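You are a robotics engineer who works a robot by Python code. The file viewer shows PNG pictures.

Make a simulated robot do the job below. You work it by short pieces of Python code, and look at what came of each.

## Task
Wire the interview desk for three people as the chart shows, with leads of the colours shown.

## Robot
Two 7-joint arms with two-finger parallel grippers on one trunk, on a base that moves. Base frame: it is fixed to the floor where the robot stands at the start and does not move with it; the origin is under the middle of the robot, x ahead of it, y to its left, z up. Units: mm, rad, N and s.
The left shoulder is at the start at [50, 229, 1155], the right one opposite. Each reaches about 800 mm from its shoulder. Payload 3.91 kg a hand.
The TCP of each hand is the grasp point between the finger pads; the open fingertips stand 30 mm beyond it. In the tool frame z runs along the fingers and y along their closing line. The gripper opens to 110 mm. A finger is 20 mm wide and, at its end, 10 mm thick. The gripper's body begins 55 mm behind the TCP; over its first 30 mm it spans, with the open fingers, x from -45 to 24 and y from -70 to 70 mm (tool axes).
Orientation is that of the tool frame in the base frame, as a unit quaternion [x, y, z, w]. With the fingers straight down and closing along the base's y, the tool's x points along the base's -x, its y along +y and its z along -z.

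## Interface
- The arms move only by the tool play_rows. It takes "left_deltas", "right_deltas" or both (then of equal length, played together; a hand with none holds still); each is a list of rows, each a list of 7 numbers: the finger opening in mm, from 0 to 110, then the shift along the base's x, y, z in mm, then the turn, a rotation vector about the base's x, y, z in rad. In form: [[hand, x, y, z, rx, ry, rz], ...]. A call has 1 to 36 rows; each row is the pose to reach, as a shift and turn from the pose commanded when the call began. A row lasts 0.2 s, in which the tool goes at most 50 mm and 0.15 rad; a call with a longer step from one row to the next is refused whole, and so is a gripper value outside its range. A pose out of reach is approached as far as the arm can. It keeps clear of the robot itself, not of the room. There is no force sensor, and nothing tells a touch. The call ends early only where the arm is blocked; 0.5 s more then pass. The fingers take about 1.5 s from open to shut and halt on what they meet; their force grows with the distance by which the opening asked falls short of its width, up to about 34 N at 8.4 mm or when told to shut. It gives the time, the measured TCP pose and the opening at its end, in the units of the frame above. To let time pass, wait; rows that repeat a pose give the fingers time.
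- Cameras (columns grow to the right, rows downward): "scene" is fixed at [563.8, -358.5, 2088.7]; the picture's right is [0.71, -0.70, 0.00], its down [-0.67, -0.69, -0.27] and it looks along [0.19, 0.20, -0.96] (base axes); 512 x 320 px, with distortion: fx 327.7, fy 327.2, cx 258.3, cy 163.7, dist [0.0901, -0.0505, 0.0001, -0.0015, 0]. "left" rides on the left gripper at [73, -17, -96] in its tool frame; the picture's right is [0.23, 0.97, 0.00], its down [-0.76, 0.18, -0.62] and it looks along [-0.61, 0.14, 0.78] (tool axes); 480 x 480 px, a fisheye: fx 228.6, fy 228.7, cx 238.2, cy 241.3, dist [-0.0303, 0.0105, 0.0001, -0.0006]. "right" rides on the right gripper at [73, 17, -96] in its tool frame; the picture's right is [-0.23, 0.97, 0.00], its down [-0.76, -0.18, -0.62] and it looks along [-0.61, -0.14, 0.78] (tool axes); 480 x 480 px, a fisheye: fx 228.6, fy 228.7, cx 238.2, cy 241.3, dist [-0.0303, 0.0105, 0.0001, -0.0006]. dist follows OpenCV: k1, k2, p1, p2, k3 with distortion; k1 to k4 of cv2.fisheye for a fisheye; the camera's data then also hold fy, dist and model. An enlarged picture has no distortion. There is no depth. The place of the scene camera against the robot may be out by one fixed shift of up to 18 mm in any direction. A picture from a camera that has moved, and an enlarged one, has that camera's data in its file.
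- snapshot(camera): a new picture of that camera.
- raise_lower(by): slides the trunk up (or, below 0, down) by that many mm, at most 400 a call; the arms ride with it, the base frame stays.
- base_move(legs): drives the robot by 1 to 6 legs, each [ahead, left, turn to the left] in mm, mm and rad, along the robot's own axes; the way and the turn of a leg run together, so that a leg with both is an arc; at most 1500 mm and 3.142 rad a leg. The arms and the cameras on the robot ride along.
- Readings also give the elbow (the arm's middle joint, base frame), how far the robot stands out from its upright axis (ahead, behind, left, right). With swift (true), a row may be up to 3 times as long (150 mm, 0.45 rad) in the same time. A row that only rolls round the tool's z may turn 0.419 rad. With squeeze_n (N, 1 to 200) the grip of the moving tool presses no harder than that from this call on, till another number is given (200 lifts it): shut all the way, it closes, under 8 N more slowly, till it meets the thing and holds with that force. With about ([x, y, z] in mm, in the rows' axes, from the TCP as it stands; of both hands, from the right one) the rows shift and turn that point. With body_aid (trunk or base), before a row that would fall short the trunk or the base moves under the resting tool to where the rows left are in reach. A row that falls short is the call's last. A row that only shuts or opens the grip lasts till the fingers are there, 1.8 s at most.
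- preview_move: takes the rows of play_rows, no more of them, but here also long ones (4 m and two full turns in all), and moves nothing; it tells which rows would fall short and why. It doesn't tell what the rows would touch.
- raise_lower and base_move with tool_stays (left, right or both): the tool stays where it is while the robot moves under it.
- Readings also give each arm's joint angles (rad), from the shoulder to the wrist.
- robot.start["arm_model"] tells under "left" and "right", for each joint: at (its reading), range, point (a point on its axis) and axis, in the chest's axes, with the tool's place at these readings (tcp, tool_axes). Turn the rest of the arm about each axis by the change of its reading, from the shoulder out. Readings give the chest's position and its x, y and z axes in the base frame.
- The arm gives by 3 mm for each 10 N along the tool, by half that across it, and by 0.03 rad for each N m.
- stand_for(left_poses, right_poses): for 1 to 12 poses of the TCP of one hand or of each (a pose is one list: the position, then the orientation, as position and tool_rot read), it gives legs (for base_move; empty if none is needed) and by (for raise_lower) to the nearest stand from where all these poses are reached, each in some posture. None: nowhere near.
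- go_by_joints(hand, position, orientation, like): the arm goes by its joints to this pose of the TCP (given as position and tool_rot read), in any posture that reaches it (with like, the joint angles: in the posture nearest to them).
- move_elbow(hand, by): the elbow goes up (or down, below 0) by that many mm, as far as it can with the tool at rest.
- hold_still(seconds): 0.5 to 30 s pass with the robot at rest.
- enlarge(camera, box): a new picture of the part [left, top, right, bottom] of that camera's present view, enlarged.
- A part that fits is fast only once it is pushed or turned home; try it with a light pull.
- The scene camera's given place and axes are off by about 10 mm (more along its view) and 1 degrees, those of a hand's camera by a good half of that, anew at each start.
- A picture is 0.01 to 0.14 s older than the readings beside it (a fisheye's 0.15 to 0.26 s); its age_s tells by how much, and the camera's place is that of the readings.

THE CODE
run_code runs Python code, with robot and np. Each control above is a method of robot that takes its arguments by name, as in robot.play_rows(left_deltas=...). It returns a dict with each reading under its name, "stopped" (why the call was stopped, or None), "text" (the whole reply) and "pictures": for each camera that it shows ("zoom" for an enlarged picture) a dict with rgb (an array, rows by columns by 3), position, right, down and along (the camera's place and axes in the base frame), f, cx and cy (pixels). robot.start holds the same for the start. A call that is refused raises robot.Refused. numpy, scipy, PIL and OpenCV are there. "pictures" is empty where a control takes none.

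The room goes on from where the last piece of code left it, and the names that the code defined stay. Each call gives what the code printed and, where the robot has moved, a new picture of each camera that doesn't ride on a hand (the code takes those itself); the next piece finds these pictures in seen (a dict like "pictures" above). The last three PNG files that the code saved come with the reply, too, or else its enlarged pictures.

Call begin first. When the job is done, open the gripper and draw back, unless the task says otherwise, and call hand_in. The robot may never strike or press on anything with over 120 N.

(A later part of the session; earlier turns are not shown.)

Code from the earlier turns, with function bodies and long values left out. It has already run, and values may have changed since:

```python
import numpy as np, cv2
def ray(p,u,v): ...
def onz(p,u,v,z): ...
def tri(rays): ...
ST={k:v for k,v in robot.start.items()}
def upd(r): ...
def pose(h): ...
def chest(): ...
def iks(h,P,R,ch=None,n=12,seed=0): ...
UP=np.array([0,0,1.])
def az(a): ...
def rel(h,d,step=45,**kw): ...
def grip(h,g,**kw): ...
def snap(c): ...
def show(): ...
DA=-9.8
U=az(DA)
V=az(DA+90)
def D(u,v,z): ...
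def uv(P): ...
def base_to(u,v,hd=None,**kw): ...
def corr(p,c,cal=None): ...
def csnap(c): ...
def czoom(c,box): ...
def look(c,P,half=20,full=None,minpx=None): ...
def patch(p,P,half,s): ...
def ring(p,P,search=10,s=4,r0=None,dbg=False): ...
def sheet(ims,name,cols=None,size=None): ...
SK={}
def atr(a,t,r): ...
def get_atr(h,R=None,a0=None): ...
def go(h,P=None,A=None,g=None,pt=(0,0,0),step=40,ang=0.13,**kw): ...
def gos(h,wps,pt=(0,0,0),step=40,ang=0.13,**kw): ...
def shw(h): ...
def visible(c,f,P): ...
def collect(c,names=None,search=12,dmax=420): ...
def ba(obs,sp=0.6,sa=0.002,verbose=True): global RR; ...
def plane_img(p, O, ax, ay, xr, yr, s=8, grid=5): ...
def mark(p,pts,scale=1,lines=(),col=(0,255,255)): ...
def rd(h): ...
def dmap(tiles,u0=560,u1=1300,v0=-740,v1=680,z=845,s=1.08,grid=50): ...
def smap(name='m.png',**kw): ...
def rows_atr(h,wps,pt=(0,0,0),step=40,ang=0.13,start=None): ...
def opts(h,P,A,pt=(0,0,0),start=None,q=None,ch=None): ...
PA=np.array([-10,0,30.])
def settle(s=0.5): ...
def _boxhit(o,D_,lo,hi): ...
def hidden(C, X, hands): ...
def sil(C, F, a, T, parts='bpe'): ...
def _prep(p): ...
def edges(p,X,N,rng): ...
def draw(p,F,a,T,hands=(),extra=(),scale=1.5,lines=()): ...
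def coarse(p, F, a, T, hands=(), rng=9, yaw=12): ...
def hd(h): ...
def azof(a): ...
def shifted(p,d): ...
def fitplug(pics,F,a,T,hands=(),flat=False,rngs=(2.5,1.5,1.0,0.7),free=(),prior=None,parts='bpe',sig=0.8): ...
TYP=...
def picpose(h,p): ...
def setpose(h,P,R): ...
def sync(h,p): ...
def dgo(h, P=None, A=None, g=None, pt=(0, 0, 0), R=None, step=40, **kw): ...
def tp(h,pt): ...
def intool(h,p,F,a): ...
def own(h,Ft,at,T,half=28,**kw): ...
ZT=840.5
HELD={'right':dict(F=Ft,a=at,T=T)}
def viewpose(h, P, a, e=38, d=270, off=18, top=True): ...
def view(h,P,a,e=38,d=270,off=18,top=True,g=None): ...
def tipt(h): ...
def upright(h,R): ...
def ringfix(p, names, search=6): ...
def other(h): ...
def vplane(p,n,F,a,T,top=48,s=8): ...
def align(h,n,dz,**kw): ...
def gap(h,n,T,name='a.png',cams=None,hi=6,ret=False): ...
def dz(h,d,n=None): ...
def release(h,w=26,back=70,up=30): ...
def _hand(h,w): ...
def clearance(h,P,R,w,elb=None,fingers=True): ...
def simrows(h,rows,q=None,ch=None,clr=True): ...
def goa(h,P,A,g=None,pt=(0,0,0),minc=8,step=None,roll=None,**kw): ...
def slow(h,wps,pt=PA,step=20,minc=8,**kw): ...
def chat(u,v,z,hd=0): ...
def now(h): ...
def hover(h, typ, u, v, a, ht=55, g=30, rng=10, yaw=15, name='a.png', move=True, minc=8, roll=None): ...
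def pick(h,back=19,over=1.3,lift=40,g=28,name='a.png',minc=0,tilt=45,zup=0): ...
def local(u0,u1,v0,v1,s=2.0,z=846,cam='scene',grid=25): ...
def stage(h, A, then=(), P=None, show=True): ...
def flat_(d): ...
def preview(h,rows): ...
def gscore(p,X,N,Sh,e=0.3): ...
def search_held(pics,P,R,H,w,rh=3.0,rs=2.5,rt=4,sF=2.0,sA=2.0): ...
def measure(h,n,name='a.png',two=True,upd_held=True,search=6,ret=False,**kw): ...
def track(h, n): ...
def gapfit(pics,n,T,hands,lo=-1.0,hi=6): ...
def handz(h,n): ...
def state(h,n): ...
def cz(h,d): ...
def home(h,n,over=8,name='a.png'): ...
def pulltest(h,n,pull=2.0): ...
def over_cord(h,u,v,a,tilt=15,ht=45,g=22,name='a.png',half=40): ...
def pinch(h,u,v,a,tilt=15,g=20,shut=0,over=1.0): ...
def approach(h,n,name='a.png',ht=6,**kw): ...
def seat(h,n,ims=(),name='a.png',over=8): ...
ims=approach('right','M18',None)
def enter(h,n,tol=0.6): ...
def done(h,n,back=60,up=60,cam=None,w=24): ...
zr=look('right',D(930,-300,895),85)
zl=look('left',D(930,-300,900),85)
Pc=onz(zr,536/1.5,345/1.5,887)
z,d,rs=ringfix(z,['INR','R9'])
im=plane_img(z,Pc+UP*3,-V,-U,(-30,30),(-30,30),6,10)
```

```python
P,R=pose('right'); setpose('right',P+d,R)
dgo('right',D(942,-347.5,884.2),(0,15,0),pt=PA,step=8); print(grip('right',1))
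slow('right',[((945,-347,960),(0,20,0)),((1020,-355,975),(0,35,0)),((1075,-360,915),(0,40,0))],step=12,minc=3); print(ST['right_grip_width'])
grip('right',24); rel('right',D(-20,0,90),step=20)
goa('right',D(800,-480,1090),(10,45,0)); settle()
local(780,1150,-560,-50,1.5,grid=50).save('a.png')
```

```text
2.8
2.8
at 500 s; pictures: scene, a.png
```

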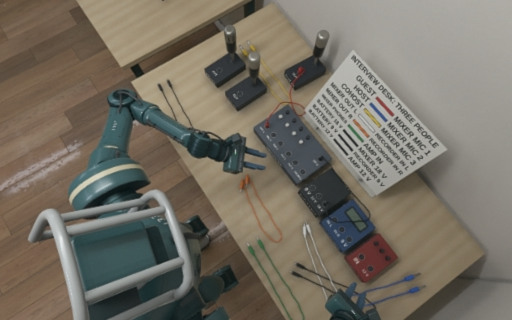

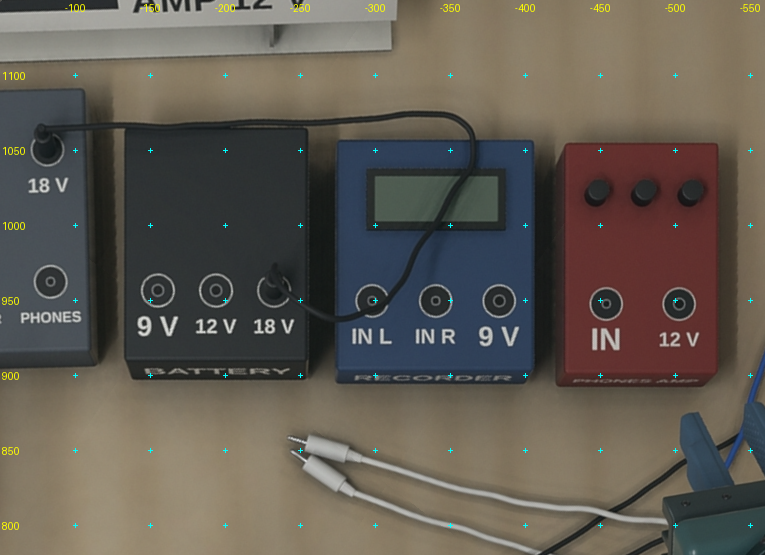

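```python
goa('left',D(760,100,1120),(-20,55,0)); goa('right',D(800,-420,1090),(0,45,0))
base_to(420,-160); print(now('right'),now('left'))
hover('right','big',1028,-641,-14,g=28); shw('right'); print(now('right'))
```

```text
Traceback (most recent call last):
  File "code89", line 2, in <module>
    goa('left',D(760,100,1120),(-20,55,0)); goa('right',D(800,-420,1090),(0,45,0))
    ~~~^^^^^^^^^^^^^^^^^^^^^^^^^^^^^^^^^^^
RuntimeError: no way: [(0, (57.7, 0.11, array([ 0.69,  1.14, -0.74,  2.4 ,  0.79, -1.01, -2.43]), array([ 529.,  400., 1145.]), 0.12, (200, 'mixer'))), (360, (46.5, 0.04, array([ 2.18,  0.77, -2.53,  2.47,  0.03, -0.81, -2.95]), array([ 625.,  330., 1362.]), 0.24, (186, 'mixer'))), (-360, (40.9, 0.03, array([ 0.25,  0.5 , -0.06,  2.48,  0.68, -1.58,  2.09]), array([512., 270., 984.]), 0.16, (173, 'desk')))]
at 500 s; pictures: none, as the robot has not moved
```

```python
open('lib6.py','a').write('''
def park(h,z=1120,ahead=440,side=210,g=None):
    c,C=chest(); s=-1 if h=='right' else 1; r0=get_atr(h)[2]; err=None
    for r in sorted((0,180),key=lambda r:abs((r-r0+180)%360-180)):
        for a in (-s*25,-s*45,-s*5):
            P=c+C@np.array([ahead,s*side,0.]); P[2]=z
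            try:
                if pose(h)[0][2]<990: rel(h,[0,0,60])
                return goa(h,P,(a,50,r),g=g,minc=15)
            except RuntimeError as e:
                err=e
                if 'fell' in str(e): raise
    raise err
''')
exec(open('lib6.py').read())
park('left'); goa('right',D(820,-420,1090),(0,45,0))
base_to(420,-160); print(now('right'),now('left'))
hover('right','big',1028,-641,-14,g=28); shw('right'); print(now('right'))
```

```text
base at [ 418.41 -161.03 1247.8 ] [386.0, -228.3, -0.185]
[(46, 'rwall'), (183, 'amp'), (189, 'rec')] [(205, 'mixer'), (218, 'knobs'), (241, 'cohost')]
plug F [1040.7 -642.   847.4] az -15.4 [59] 58
right uvz [1010.6 -637.2  919.7] atr [-14.5  45.1  -0.5] g 27.5 q [0.904, 1.047, -1.216, 1.323, -2.431, 0.634, 0.86] elb [ 599. -652. 1150.]
[(54, 'amp'), (60, 'aknob'), (86, 'rwall')]
at 506 s; pictures: scene, a.png
```

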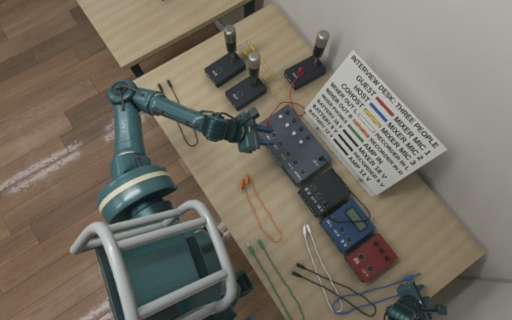

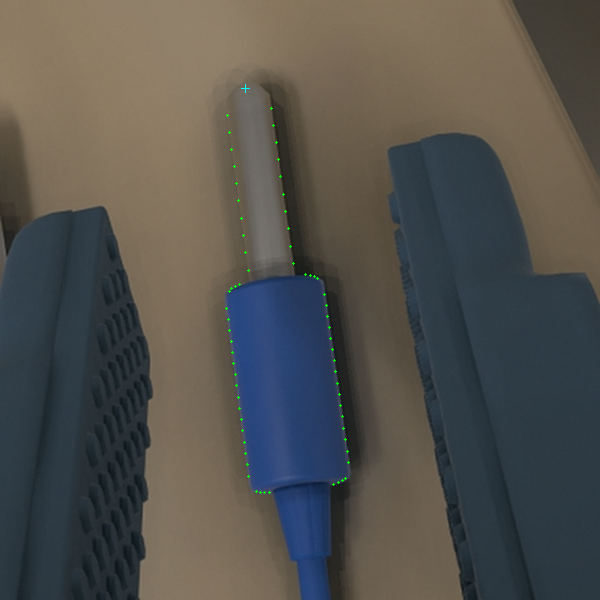

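```python
pick('right',name='b.png')
view('left',D(830,-520,860),-65,e=35,d=520)
slow('right',[((1075,-630,960),(-14,50,0)),((1085,-625,1080),(-14,60,0))],step=10); settle()
ims=[look('left',D(860,-540,880),200)]
slow('right',[((1060,-620,1220),(-14,75,0))],step=10); settle(); shw('right')
ims+=[look('left',D(860,-540,880),200)]; sheet(ims,'a.png',size=640)
```

```text
low F [1041.2 -642.8  847.4] az -15.7 [61] 61 z est [853.3 854.1 854.9]
width 12.2 12.2
in hand [ 9.7  0.  40.2] [0.  1.2 0.  0.  0. ] 60
Traceback (most recent call last):
  File "code91", line 3, in <module>
    view('left',D(830,-520,860),-65,e=35,d=520)
    ~~~~^^^^^^^^^^^^^^^^^^^^^^^^^^^^^^^^^^^^^^^
RuntimeError: no way: [(0, (41.5, 0.04, array([ 0.72,  1.1 , -0.9 ,  2.47,  0.7 , -0.91, -2.45]), array([ 587.,  334., 1141.]), 0.09, (199, 'mixer'))), (-360, (41.2, 0.03, array([ 0.25,  0.67, -0.34,  2.48,  0.74, -1.24, -0.67]), array([ 553.,  253., 1014.]), 0.14, (112, 'desk'))), (360, (40.3, 0.03, array([ 2.21,  0.89, -2.53,  2.47,  0.14, -0.68, -2.97]), array([ 649.,  297., 1358.]), 0.48, (189, 'mixer')))]
at 511 s; pictures: scene, b.png
```

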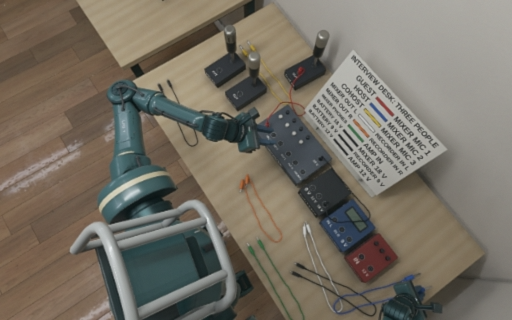

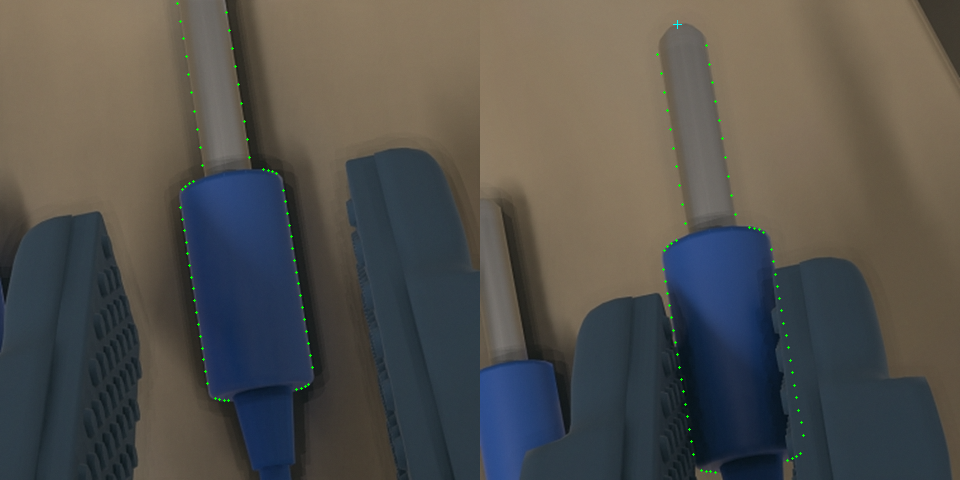

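```python
goa('left',D(830,-200,1040),(-70,70,0),g=20)
slow('right',[((1075,-630,960),(-14,50,0)),((1085,-625,1080),(-14,60,0))],step=10); settle()
ims=[look('left',D(860,-540,880),200)]
slow('right',[((1060,-620,1220),(-14,75,0))],step=10); settle(); shw('right')
ims+=[look('left',D(860,-540,880),200)]; sheet(ims,'a.png',size=640)
```

```text
right uvz [1035.7 -613.5 1238.9] atr [-13.6  74.9   0.3] g 12.2 q [1.204, 1.196, -0.983, 1.702, -2.611, 0.846, 0.944] elb [ 585. -673. 1215.]
at 522 s; pictures: scene, a.png
```

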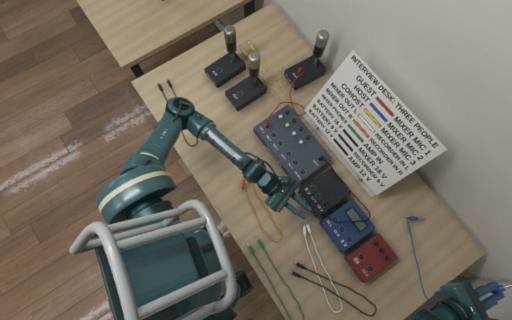

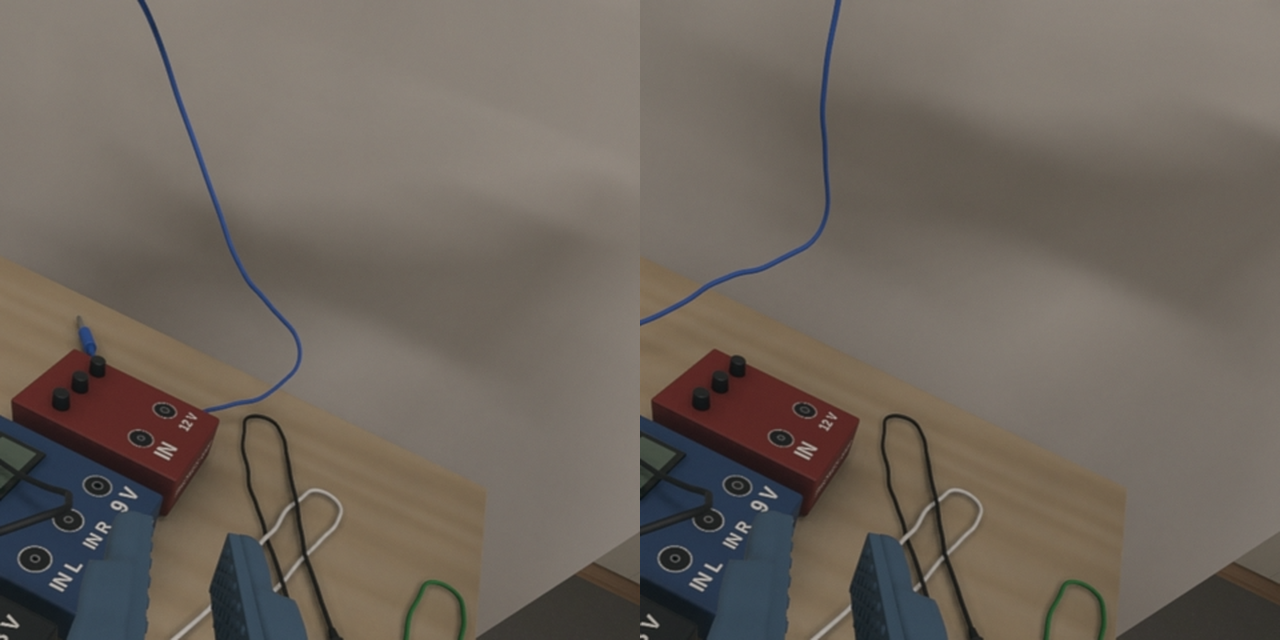

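```python
park('left')
slow('right',[((1120,-540,1380),(-5,90,0))],step=15); settle(1)
slow('right',[((1120,-530,1450),(-5,95,0))],step=6); settle(1)
slow('right',[((1100,-560,1520),(0,100,0))],step=6); settle(1); shw('right')
sheet([look('left',D(1080,-540,950),150),local(900,1300,-700,-300,1.2,grid=50)],'a.png')
```

```text
right uvz [1068.  -559.8 1525.8] atr [  0.3 100.2  -0. ] g 12.1 q [1.744, 0.873, -0.948, 1.272, -2.318, 0.66, 0.442] elb [ 669. -623. 1290.]
at 540 s; pictures: scene, a.png
```

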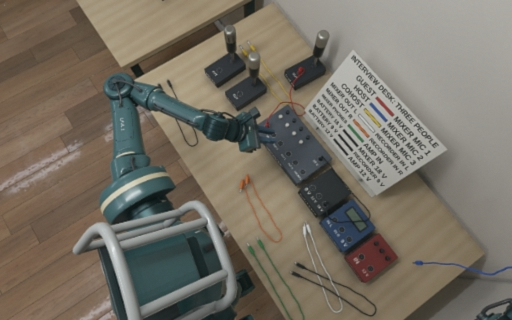

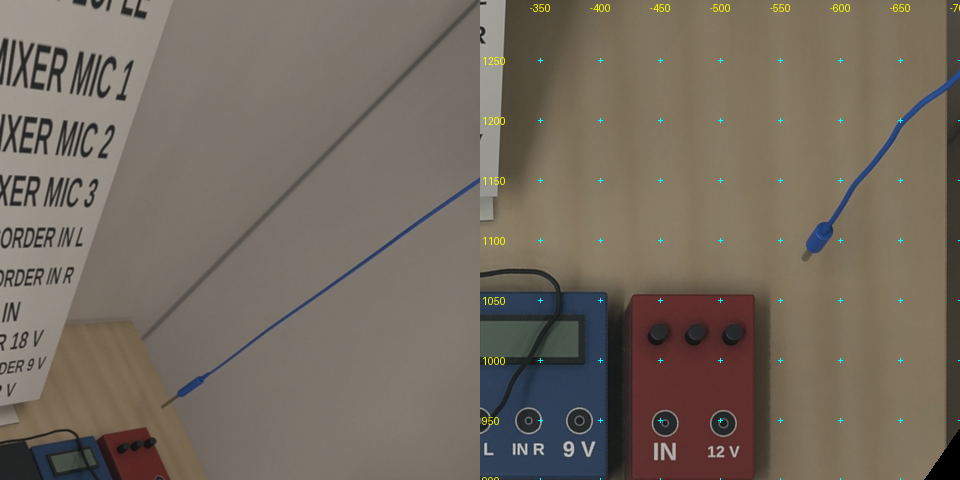

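```python
slow('right',[((900,-540,1530),(20,100,0)),((820,-380,1540),(45,100,0))],step=9); shw('right')
goa('left',D(800,60,1160),(-45,55,0)); print(now('left'))
base_to(380,290); print(now('left'),now('right')); shw('right'); shw('left')
ims=[]
for i in range(3):
    settle(0.5); ims.append(look('left',tp('right',PA)-UP*560,200))
sheet(ims,'a.png')
```

```text
right uvz [ 798.8 -401.9 1543.6] atr [ 45.1 100.2   0.1] g 12.1 q [1.709, 1.279, -0.674, 1.998, -1.293, 0.717, 0.243] elb [ 558. -686. 1274.]
[(255, 'mixer'), (256, 'cohost'), (285, 'knobs')]
base at [ 381.85  285.66 1247.6 ] [423.2, 221.8, -0.183]
[(195, 'host'), (266, 'cohost'), (271, 'hostb')] [(465, 'desk'), (469, 'batt'), (477, 'rec')]
right uvz [ 762.7   45.5 1545.3] atr [ 45.3 100.3   0.1] g 12.1 q [1.698, 1.29, -0.674, 2.009, -1.29, 0.707, 0.239] elb [ 519. -240. 1276.]
left uvz [ 764.   508.3 1157.7] atr [-43.4  54.9   0.1] g 20.2 q [1.098, 1.644, -1.026, 2.464, 1.534, -0.639, -3.0] elb [ 438.  824. 1258.]
at 558 s; pictures: scene, a.png
```

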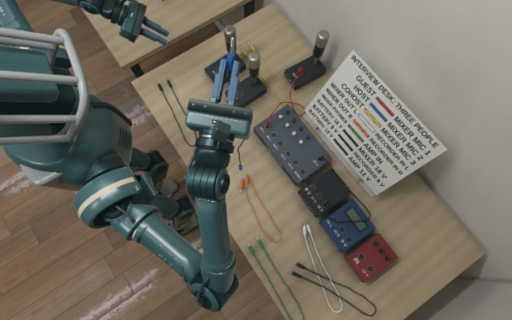

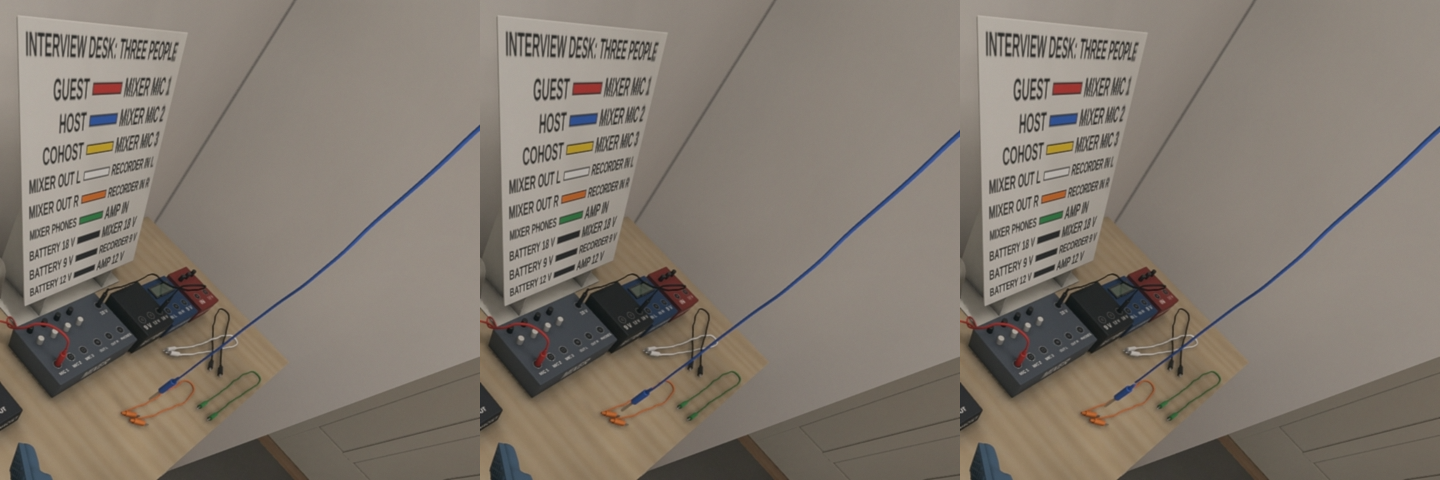

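```python
goa('left',D(850,600,1130),(-55,65,0))
slow('right',[((815,330,1490),(50,98,0))],step=8); settle(1.5)
slow('right',[((815,330,1425),(50,95,0)),((810,260,1395),(50,90,0)),((815,130,1270),(45,75,0)),((850,80,1130),(30,55,0))],step=9); settle(); shw('right')
look('left',D(810,250,880),170)
sheet([look('left',D(810,250,880),170)],'a.png',size=600)
for r,s,rows in opts('right',SK['MIC2']+UP*110,(5,45,180),PA): print(r,s)
```

```text
right uvz [ 834.    70.5 1153.5] atr [30.1 55.  -0.4] g 12.1 q [1.279, 1.333, -1.21, 2.327, -2.07, 0.826, 0.618] elb [ 515. -241. 1233.]
-180 (0.0, 0.19, array([ 1.34,  0.89, -1.63,  1.97, -2.56,  1.06, -1.87]), array([ 630., -174., 1201.]), 0.11, (98, 'mixer'))
180 (58.2, 0.03, array([ 0.33,  0.14, -0.03,  1.97, -2.83,  1.49,  2.97]), array([545.,  12., 966.]), 0.17, (64, 'desk'))
at 591 s; pictures: scene, a.png
```

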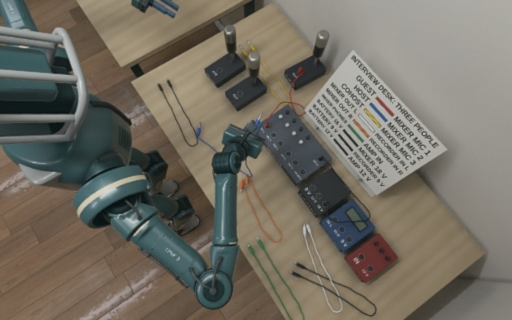

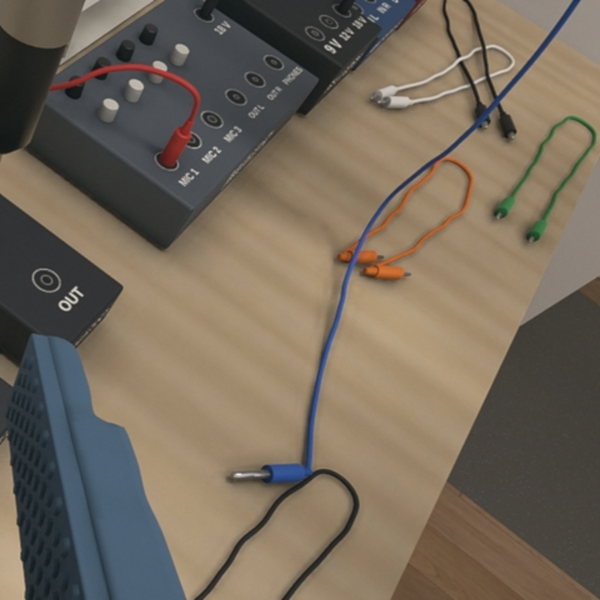

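```python
goa('right',SK['MIC2']+UP*140-U*25,(5,45,180),pt=PA,step=25)
goa('right',SK['MIC2']+UP*35,(5,45,180),pt=tipt('right'),step=15); shw('right')
view('left',SK['MIC2']+UP*15,-62,e=42,d=290); settle(); print(now('left'))
ims=approach('right','MIC2',None); sheet(ims+[snap('left')],'a.png')
```

```text
right uvz [923.6  92.3 990.1] atr [  4.9  45.5 179.8] g 12.5 q [1.471, 0.834, -1.874, 1.911, -2.608, 0.951, -1.717] elb [ 646. -161. 1225.]
[(88, 'cohost'), (89, 'desk'), (95, 'mixer')]
MIC2 tip [ 2.26  1.41 10.87] lean [1.  0.6] Ft [ 8.7  0.6 41.3] h,s,y,th,ph [-1.   0.1  0.4 -1.5  0.5] 115 [(array([ 0.2, -0.7,  0. ]), [('MIC2', 90, 0.01)]), (array([ 1.2,  1.7, -1.6]), [('MIC2', 90, 0.02)])]
at 602 s; pictures: scene, a.png
```

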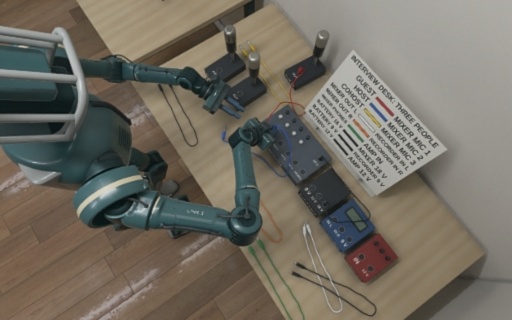

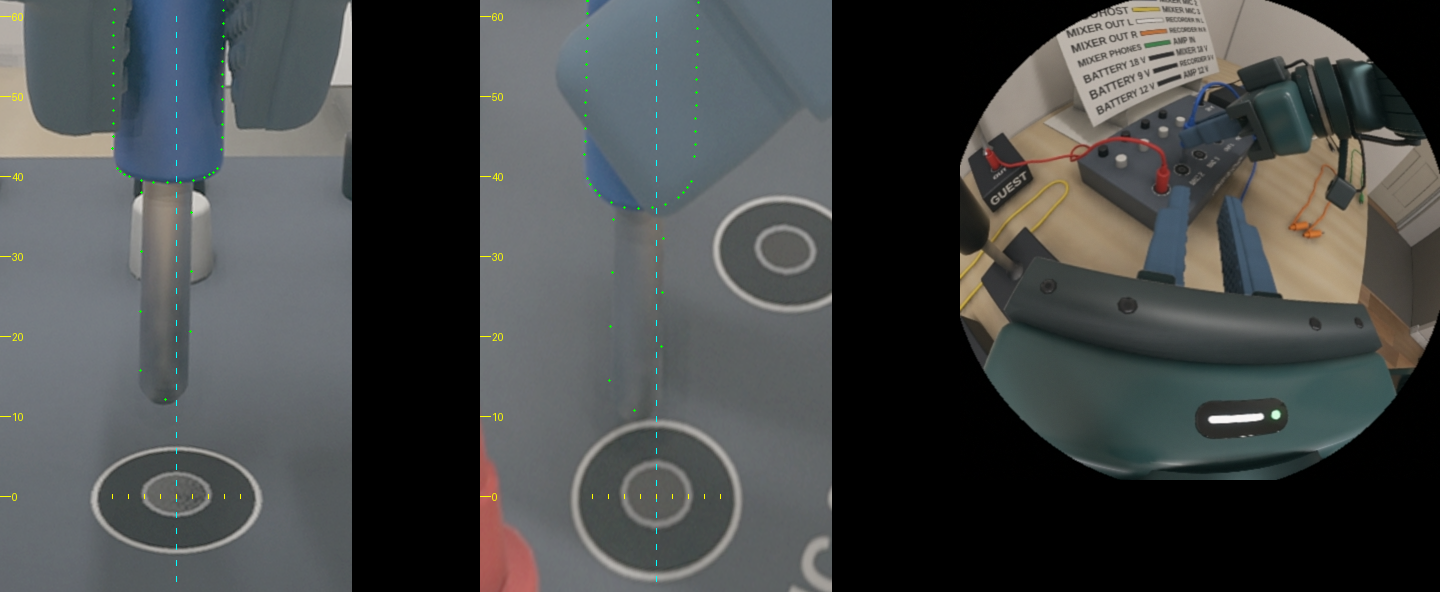

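```python
ok=seat('right','MIC2',name='b.png')
if ok:
    im=done('right','MIC2'); park('left'); goa('right',D(820,-60,1100),(30,50,180)); settle()
    sheet([local(600,1050,-100,600,1.4,grid=50)],'a.png')
```

```text
MIC2 tip [ 0.45 -0.83  3.01] lean [ 0.3 -0.3] Ft [ 8.8  0.6 41.4] h,s,y,th,ph [0.  0.1 0.6 0.  0. ] 71 [(array([ 1.3, -0.1,  0.4]), [('MIC2', 80, 0.02)])]
MIC2 tip [ 0.44 -0.93  3.1 ] lean [ 0.3 -0.3] Ft [ 8.8  0.6 41.4] h,s,y,th,ph [0.  0.1 0.6 0.  0. ] 71 [(array([ 1.3, -0.1,  0.3]), [('MIC2', 80, 0.02)])]
MIC2 tip [-0.21 -0.34  1.88] lean [ 0.3 -0.3] Ft [ 8.8  0.6 41.4] h,s,y,th,ph [0.  0.1 0.6 0.  0. ] 74 [(array([ 0.4,  1.4, -0.7]), [('MIC2', 80, 0.01)])]
MIC2 tip [ 0.28 -0.4  -6.19] lean [ 0.4 -0.5] Ft [ 8.9  0.5 41.4] h,s,y,th,ph [0.  0.2 0.5 0.  0. ] 72 [(array([ 0.2, -0.3,  0.5]), [('MIC2', 81, 0.03)])]
entered -6.2
MIC2 cmd -5.0 hand -0.0 gap -0.1
MIC2 cmd -8.0 hand -0.1 gap -0.15
MIC2 cmd 1.9 hand -0.0 gap -0.05
pull ok True
MIC2 after release (0.2, [0.2]) [ 0.  -0.8  1.5]
OFF by 15.6 0.044 t: 630.7
right uvz [ 827.4  -46.6 1096.6] atr [ 27.2  49.9 179.5] g 23.5 q [1.772, 1.607, -1.881, 2.169, -1.742, 0.618, -3.014] elb [ 431. -255. 1245.]
Traceback (most recent call last):
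  File "code97", line 4, in <module>
    im=done('right','MIC2'); park('left'); goa('right',D(820,-60,1100),(30,50,180)); settle()
                                           ~~~^^^^^^^^^^^^^^^^^^^^^^^^^^^^^^^^^^^^^
RuntimeError: fell short
at 631 s; pictures: scene, b.png
```

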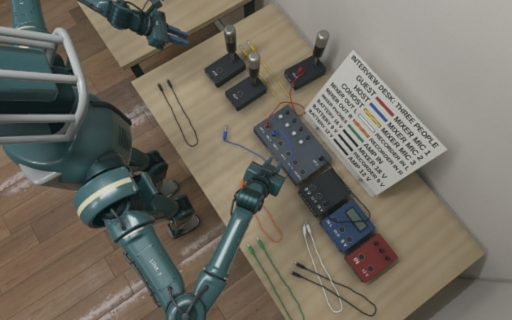

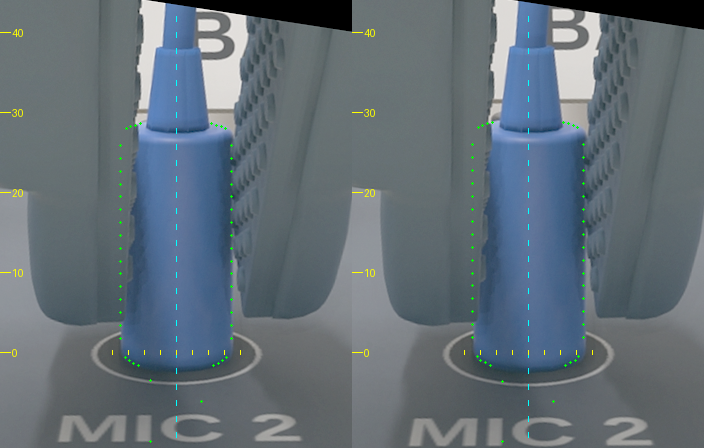

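```python
local(600,1050,-100,600,1.4,grid=50).save('a.png'); shw('left')
```

```text
left uvz [ 822.4  491.4 1118.8] atr [-25.   49.7  -0.1] g 20.2 q [2.066, 1.276, -2.149, 2.393, 0.878, -0.785, -2.131] elb [ 537.  806. 1291.]
at 631 s; pictures: a.png
```

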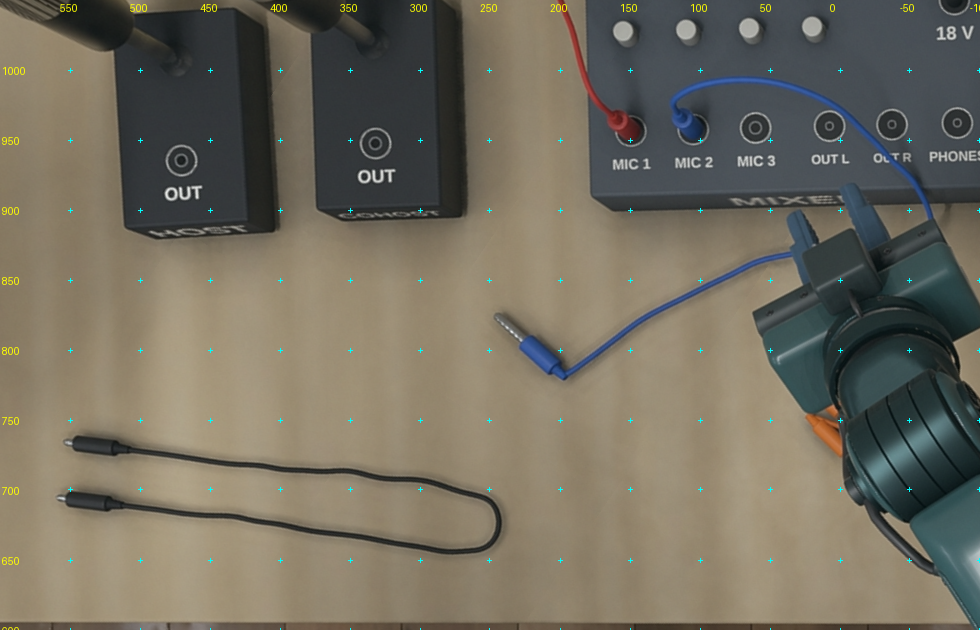

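```python
c=D(793,211,ZT+55)
for r,s,rows in opts('left',c,(47,45,0),PA):
    print(r,s)
    if s[0]<3:
        print(preview('left',rows)[:150])
        for r2,s2,rows2 in opts('left',SK['HOST']+UP*90,(0,45,180),PA,start=rows[-1][:2],q=s[2]): print('   ',r2,s2)
```

```text
0 (0.0, 0.04, array([ 1.28, -0.36, -1.95,  1.21,  0.93, -1.87, -0.64]), array([ 700.,  384., 1162.]), 0.32, (87, 'mixer'))
every row is in reach
    -180 (0.0, 0.1, array([ 1.04,  0.8 , -1.39,  2.  ,  0.4 , -1.27,  1.32]), array([ 634.,  722., 1138.]), 0.14, (48, 'host'))
    180 (70.9, 0.03, array([ 1.94,  0.06, -2.54,  2.04,  0.68, -1.17, -2.94]), array([ 728.,  518., 1347.]), 0.13, (53, 'cohostb'))
360 (55.0, 0.03, array([ 2.32, -0.37, -2.53,  2.31,  0.85, -1.04, -2.97]), array([ 650.,  389., 1433.]), 0.16, (123, 'host'))
-360 (40.1, 0.03, array([ 0.12, -0.37, -0.79,  1.73, -0.96, -1.74,  2.91]), array([479., 388., 971.]), 0.74, (82, 'desk'))
at 631 s; pictures: scene
```

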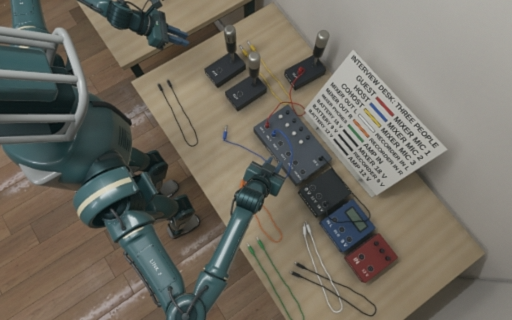

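```python
base_to(380,145); print(now('left'),now('right'))
hover('left','big',797,215,47,name='b.png'); shw('left')
pick('left'); shw('left')
```

```text
base at [ 381.03  154.71 1249.9 ] [401.5, 85.5, -0.182]
[(139, 'cohost'), (142, 'host'), (219, 'cohostb')] [(180, 'batt'), (197, 'mixer'), (208, 'rec')]
plug F [805.1 225.2 847.4] az 48.1 [57] 57
left uvz [780.8 198.6 922.7] atr [46.8 45.  -0.1] g 30.4 q [1.37, 0.042, -2.016, 1.731, 0.908, -1.862, -0.49] elb [ 734.  373. 1181.]
low F [804.7 225.4 847.4] az 48.1 [66] 64 z est [853.4 853.1 854.2]
width 12.4 12.4
in hand [ 8.   0.4 38.5] [ 0.  -1.2  0.4  0.   0. ] 55
left uvz [784.  200.7 906.7] atr [47.7 45.   0.2] g 12.4 q [1.395, 0.003, -2.091, 1.684, 0.955, -1.792, -0.452] elb [ 738.  361. 1188.]
at 642 s; pictures: scene, b.png, a.png
```

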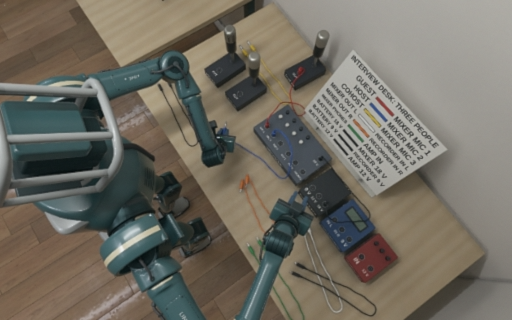

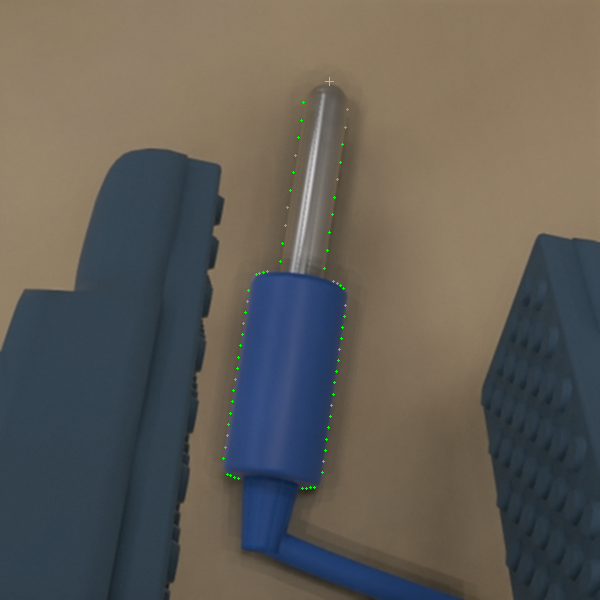

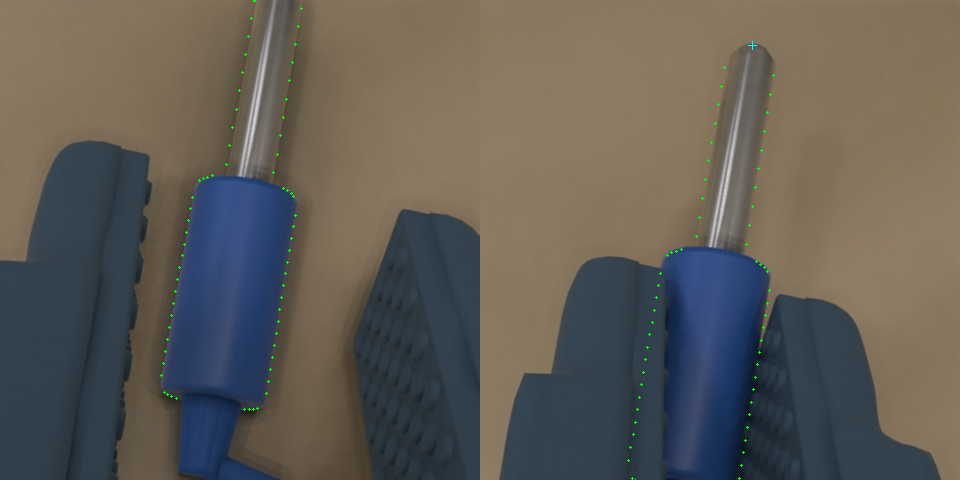

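```python
goa('left',D(790,400,990),(10,45,0),pt=PA,step=20)
goa('left',D(820,450,1010),(0,45,180),pt=PA,step=20); shw('left')
goa('left',SK['HOST']+UP*35,(-5,45,180),pt=tipt('left'),step=15); shw('left'); print(now('left'))
try: view('right',SK['HOST']+UP*15,70,e=38,d=330)
except RuntimeError as e: print(e)
shw('right'); print(now('right')); settle()
sheet([snap('left'),snap('right')],'a.png',size=560)
```

```text
Traceback (most recent call last):
  File "code101", line 2, in <module>
    goa('left',D(790,400,990),(10,45,0),pt=PA,step=20)
    ~~~^^^^^^^^^^^^^^^^^^^^^^^^^^^^^^^^^^^^^^^^^^^^^^^
RuntimeError: no way: [(0, (21.2, 0.08, array([ 1.58,  1.11, -2.04,  2.43,  0.42, -1.36, -1.37]), array([ 591.,  649., 1242.]), 0.3, (88, 'cohostb')))]
at 642 s; pictures: none, as the robot has not moved
```

```python
rel('left',[0,0,50],step=15)
base_to(340,150,tool_stays='left'); shw('left')
goa('left',D(810,400,980),(5,45,0),pt=PA,step=20)
goa('left',D(830,450,1000),(0,45,180),pt=PA,step=20); shw('left')
goa('left',SK['HOST']+UP*35,(-5,45,180),pt=tipt('left'),step=15); shw('left'); print(now('left'))
try: view('right',SK['HOST']+UP*15,70,e=38,d=330)
except RuntimeError as e: print(e)
shw('right'); print(now('right')); settle()
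sheet([snap('left'),snap('right')],'a.png',size=560)
```

```text
base at [ 340.33  150.02 1249.2 ] [361.8, 88.4, -0.185]
left uvz [782.8 201.5 958.5] atr [47.6 45.   0. ] g 12.4 q [1.567, 0.024, -2.077, 1.681, 1.077, -1.737, -0.543] elb [ 704.  363. 1238.]
left uvz [ 801.6  449.7 1014.4] atr [  -0.2   45.  -179.9] g 12.5 q [1.326, 1.346, -1.682, 2.248, 0.532, -0.97, 1.278] elb [ 482.  674. 1224.]
left uvz [904.7 450.5 976.9] atr [  -4.7   45.4 -180.1] g 12.5 q [1.311, 1.098, -1.695, 1.801, 0.637, -0.728, 1.101] elb [ 553.  643. 1208.]
[(40, 'host'), (72, 'hostb'), (97, 'cohostb')]
right uvz [ 845.3  278.  1000.1] atr [70.  72.1  0.2] g 23.5 q [0.997, 0.298, -1.4, 1.475, -1.787, 0.264, -0.34] elb [ 642. -157. 1088.]
[(88, 'mixer'), (105, 'cohost'), (106, 'cohostb')]
at 662 s; pictures: scene, a.png
```

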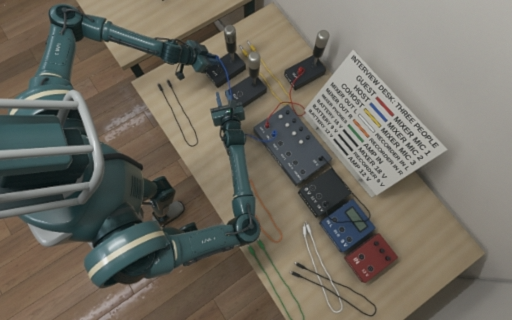

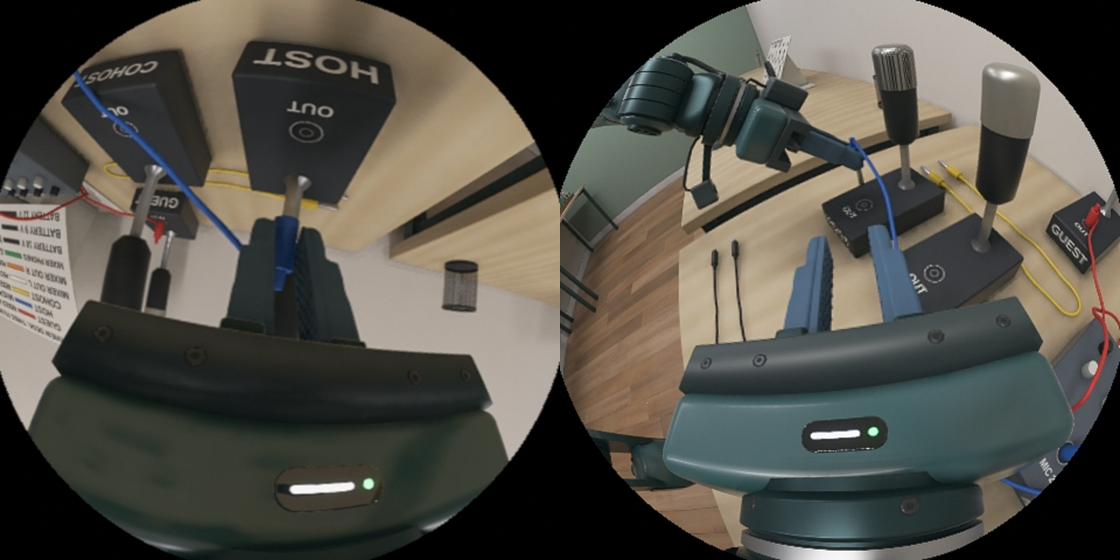

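```python
ims=approach('left','HOST',None); ok=seat('left','HOST',ims)
```

```text
HOST tip [ 2.05 -0.19 11.97] lean [ 0.3 -0.4] Ft [ 7.6  0.2 39.6] h,s,y,th,ph [-0.9  0.4  0.4 -0.5 -0.5] 117 [(array([ 1.2,  0.2, -1.9]), [('HOST', 90, 0.01)]), (array([ 1.3, -1.4, -0.5]), [('HOST', 90, 0.01)])]
HOST tip [ 0.55 -0.8   2.75] lean [-0.1  0.4] Ft [ 7.8  0.1 39.8] h,s,y,th,ph [0.  0.4 0.1 0.  0. ] 68 [(array([ 0.2,  0.1, -1.3]), [('HOST', 80, 0.01)])]
HOST tip [-0.27 -0.1   2.87] lean [-0.1  0.3] Ft [ 7.7  0.1 39.8] h,s,y,th,ph [0.  0.2 0.1 0.  0. ] 68 [(array([-0.2,  1.2, -1. ]), [('HOST', 80, 0.01)])]
HOST tip [ 0.48  0.26 -6.62] lean [-0.2  0.3] Ft [ 7.7  0.2 39.7] h,s,y,th,ph [0.  0.1 0.2 0.  0. ] 62 [(array([ 0.4, -0.7, -1. ]), [('HOST', 81, 0.01)])]
entered -6.6
HOST cmd -5.0 hand 0.1 gap 0.05
HOST cmd -8.0 hand 0.0 gap 0.0
HOST cmd 2.0 hand 0.0 gap 0.3
pull ok True
at 675 s; pictures: scene, a.png
```

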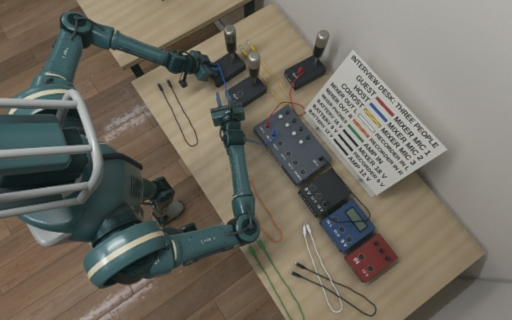

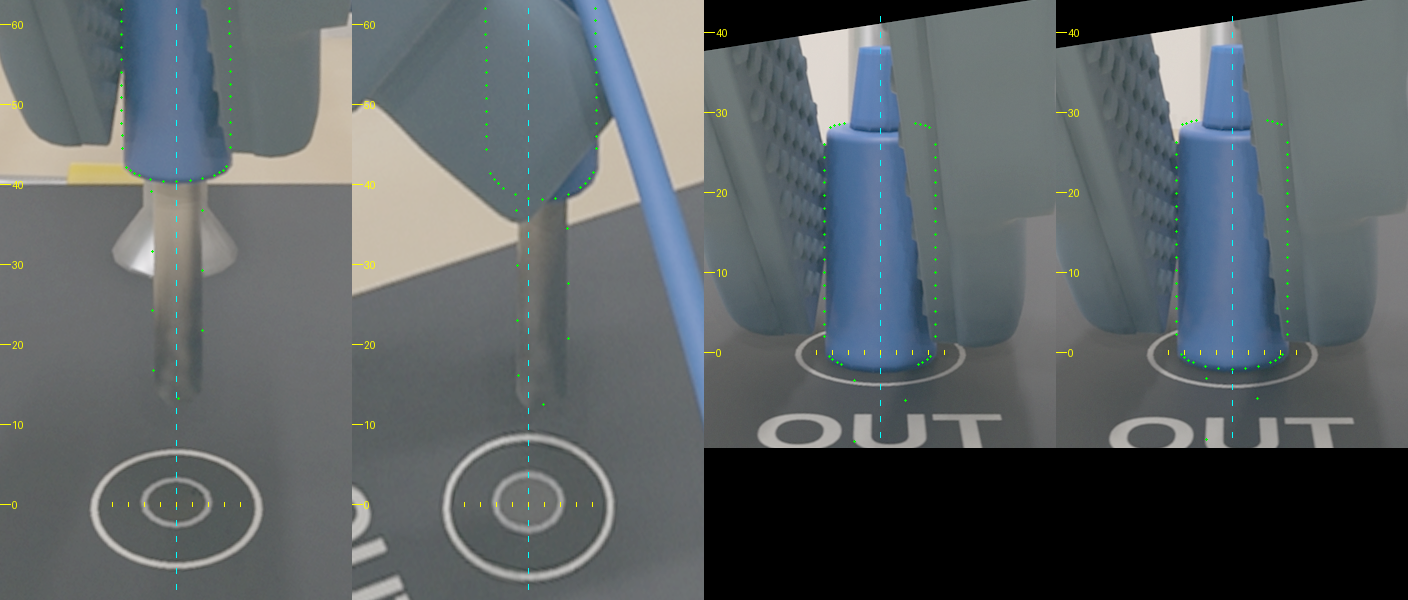

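```python
im=done('left','HOST',back=70); goa('left',D(760,560,1100),(0,50,180)); park('right'); settle()
local(750,1250,-100,620,1.4,grid=50).save('a.png')
for b in [(420,380,1240),(440,380,1150),(420,300,1150)]:
    ch=chat(*b)
    for (u,v) in [(1113,480)]:
      for a_,t in [(-90,45),(-75,45),(-60,45),(-45,45),(-75,30),(-60,30),(-90,60),(-60,55)]:
        R=atr(a_,t,0); P=D(u,v,ZT)-R@PA; s=iks('left',P,R,ch,n=4)
        if s:
            m,q,pts=s[0]; c=clearance('left',P,R,30,pts[3]); print(b,a_,t,round(m,2),q.round(1),uv(pts[3]).round(),sorted([(round(float(v)),k) for k,v in c.items()])[:3])
```

```text
HOST after release (0.35, [0.35]) [-1.1 -1.  -1.8]
(420, 380, 1240) -45 45 0.59 [ 1.   0.2 -1.   0.7  1.4 -0.7  2.4] [ 728.  667. 1078.] [(-2, 'hostb'), (15, 'host'), (38, 'desk')]
(440, 380, 1150) -75 45 0.43 [ 1.2  0.2 -0.8  0.5  1.5 -1.2  1.8] [ 778.  653. 1042.] [(27, 'hostb'), (38, 'desk'), (51, 'host')]
(440, 380, 1150) -60 45 0.71 [ 1.1  0.4 -0.9  0.9  1.5 -1.   2.3] [ 754.  703. 1015.] [(12, 'hostb'), (34, 'host'), (38, 'desk')]
(440, 380, 1150) -45 45 0.14 [ 1.2  0.5 -1.5  1.1  1.5 -0.6  2.9] [ 757.  740. 1061.] [(-2, 'hostb'), (15, 'host'), (38, 'desk')]
(440, 380, 1150) -75 30 0.29 [ 1.3  0.1 -1.   0.3  1.5 -1.3  1.9] [ 792.  618. 1076.] [(31, 'hostb'), (38, 'host'), (58, 'desk')]
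(440, 380, 1150) -60 30 0.59 [ 1.2  0.3 -1.1  0.7  1.4 -1.1  2.4] [ 780.  668. 1055.] [(19, 'hostb'), (26, 'host'), (58, 'desk')]
(440, 380, 1150) -60 55 0.85 [ 1.1  0.4 -1.1  0.9 -1.3  0.8 -1. ] [ 744.  727. 1015.] [(9, 'hostb'), (22, 'desk'), (43, 'host')]
(420, 300, 1150) -60 45 0.59 [ 1.1  0.4 -0.8  0.6  1.5 -1.1  2. ] [ 740.  625. 1029.] [(12, 'hostb'), (34, 'host'), (38, 'desk')]
(420, 300, 1150) -45 45 0.92 [ 1.1  0.5 -1.2  1.  -1.5  0.8 -0.6] [ 723.  673. 1043.] [(-2, 'hostb'), (15, 'host'), (38, 'desk')]
(420, 300, 1150) -60 30 0.4 [ 1.3  0.3 -1.3  0.4 -1.4  1.1 -1. ] [ 766.  593. 1082.] [(19, 'hostb'), (26, 'host'), (58, 'desk')]
(420, 300, 1150) -60 55 0.61 [ 1.1  0.4 -1.   0.6 -1.2  1.  -1.3] [ 731.  647. 1029.] [(9, 'hostb'), (22, 'desk'), (43, 'host')]
at 682 s; pictures: scene, a.png
```

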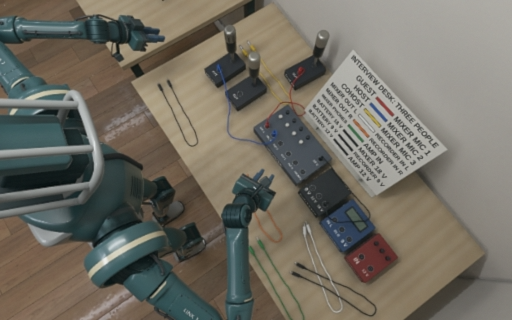

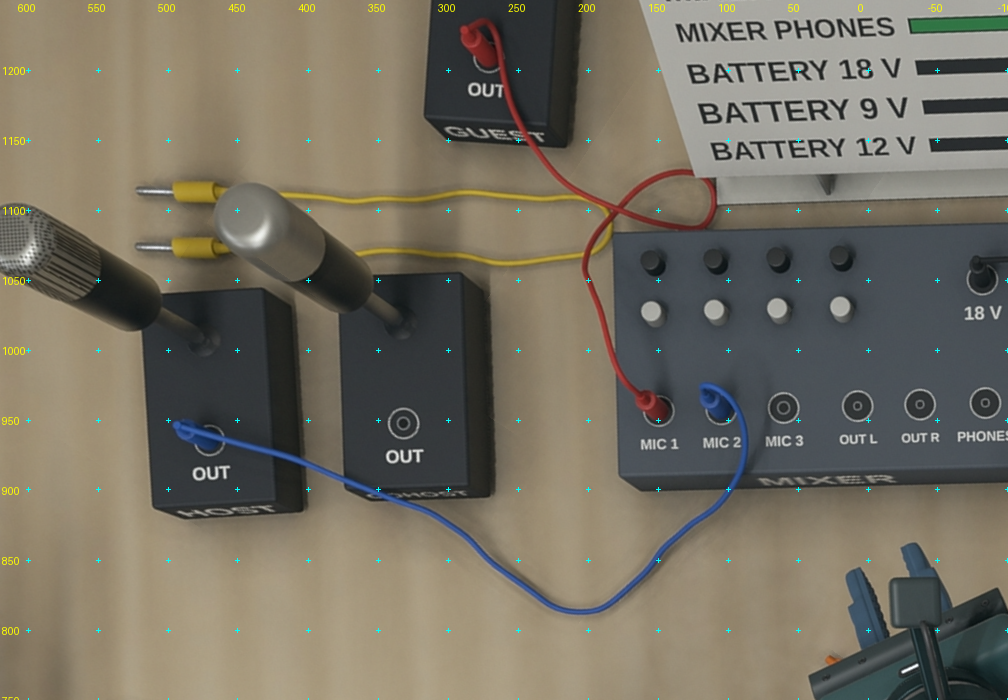

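```python
park('left',z=1180,ahead=430,side=230); 
base_to(435,305); print(now('left'),now('right'))
goa('left',D(960,600,1170),(-60,50,0)); shw('left'); print(now('left'))
rel('right',[0,0,80])
r=upd(robot.raise_lower(by=-90,tool_stays='left')); print(ST['chest position'],ST['stands out']); shw('left'); shw('right'); print(now('left'),now('right'))
settle(); sheet([snap('left'),snap('right')],'a.png',size=560)
```

```text
base at [ 436.79  300.73 1252.3 ] [485.4, 223.3, -0.185]
[(133, 'host'), (215, 'cohost'), (278, 'hostb')] [(200, 'mixer'), (210, 'knobs'), (217, 'cohost')]
left uvz [ 959.4  601.6 1168.6] atr [-60.1  49.9  -0.2] g 23.7 q [1.408, 1.271, -1.265, 1.644, 2.112, -1.054, 2.36] elb [ 601.  821. 1248.]
[(130, 'host'), (248, 'cohost'), (275, 'hostb')]
[482.2, 222.8, 1170.3] [552.0, 295.0, 574.0, 583.0]
left uvz [ 959.   601.7 1168.8] atr [-59.8  49.9   0.2] g 23.7 q [1.574, 1.21, -1.185, 1.573, 2.094, -1.253, 2.491] elb [ 625.  813. 1179.]
right uvz [ 870.7   82.1 1104.7] atr [25.3 49.8  0.3] g 23.5 q [0.969, 1.201, -0.661, 2.368, -1.972, 1.234, 0.627] elb [ 588. -216. 1113.]
[(130, 'host'), (248, 'cohost'), (275, 'hostb')] [(191, 'mixer'), (203, 'knobs'), (210, 'desk')]
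at 695 s; pictures: scene, a.png
```

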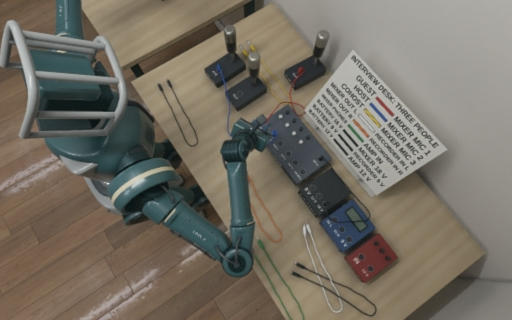

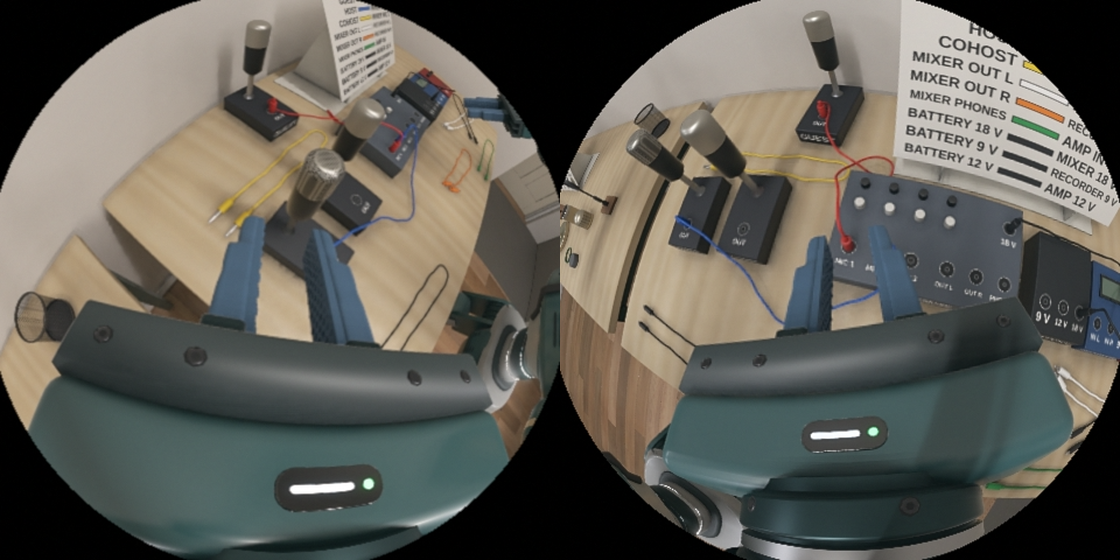

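```python
fl=csnap('left'); fr=csnap('right'); k=480/560
for nm,l,r_ in [('host',(322,163),(82,146)),('cohost',(368,112),(140,125)),('cup',(38,307),(88,111))]:
    P,e=tri([ray(fl,l[0]*k,l[1]*k),ray(fr,r_[0]*k,r_[1]*k)]); print(nm,uv(P).round(),e)
T=TYP['big']; d=az(90+DA); F=D(1113,494,ZT+T['rb']); z=look('left',F,45,fl); F,d=coarse(z,F,d,T,[],8,9); F,d,_,info=fitplug([z],F,d,T,flat=True); print(uv(F),azof(d),info)
for r,s,rows in opts('left',D(1090,520,ZT+70),(-62,48,0),PA)[:1]: print(r,s,preview('left',rows)[:200])
rows=rows_atr('left',[(D(1090,540,ZT+130),(-62,48,0),None),(D(1113,484,ZT+50),(-62,48,0),None),(D(1113,484,ZT),(-62,48,0),None)],PA); print(simrows('left',rows),preview('left',rows)[:300])
```

```text
host [ 998.  447. 1056.] [4.84, 4.84]
cohost [1010.  315. 1060.] [0.69, 0.69]
cup [1226.  822.  933.] [4.0, 4.0]
[1112.46  492.23  847.38] 89.20599286528403 {'n': [50], 'good': 50, 'sh': array([[0., 0., 0.]])}
0 (0.0, 0.55, array([ 1.16,  0.72, -1.13,  1.02,  1.92, -1.02,  2.1 ]), array([ 722.,  716., 1080.]), 0.15, (51, 'hostb')) every row is in reach
(0.0, 0.55, array([ 1.06,  0.48, -0.98,  0.73,  1.79, -1.01,  1.95]), array([ 744.,  655., 1042.]), 0.14, (17, 'hostb')) every row is in reach
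at 695 s; pictures: scene, 1543_zoom.png
```

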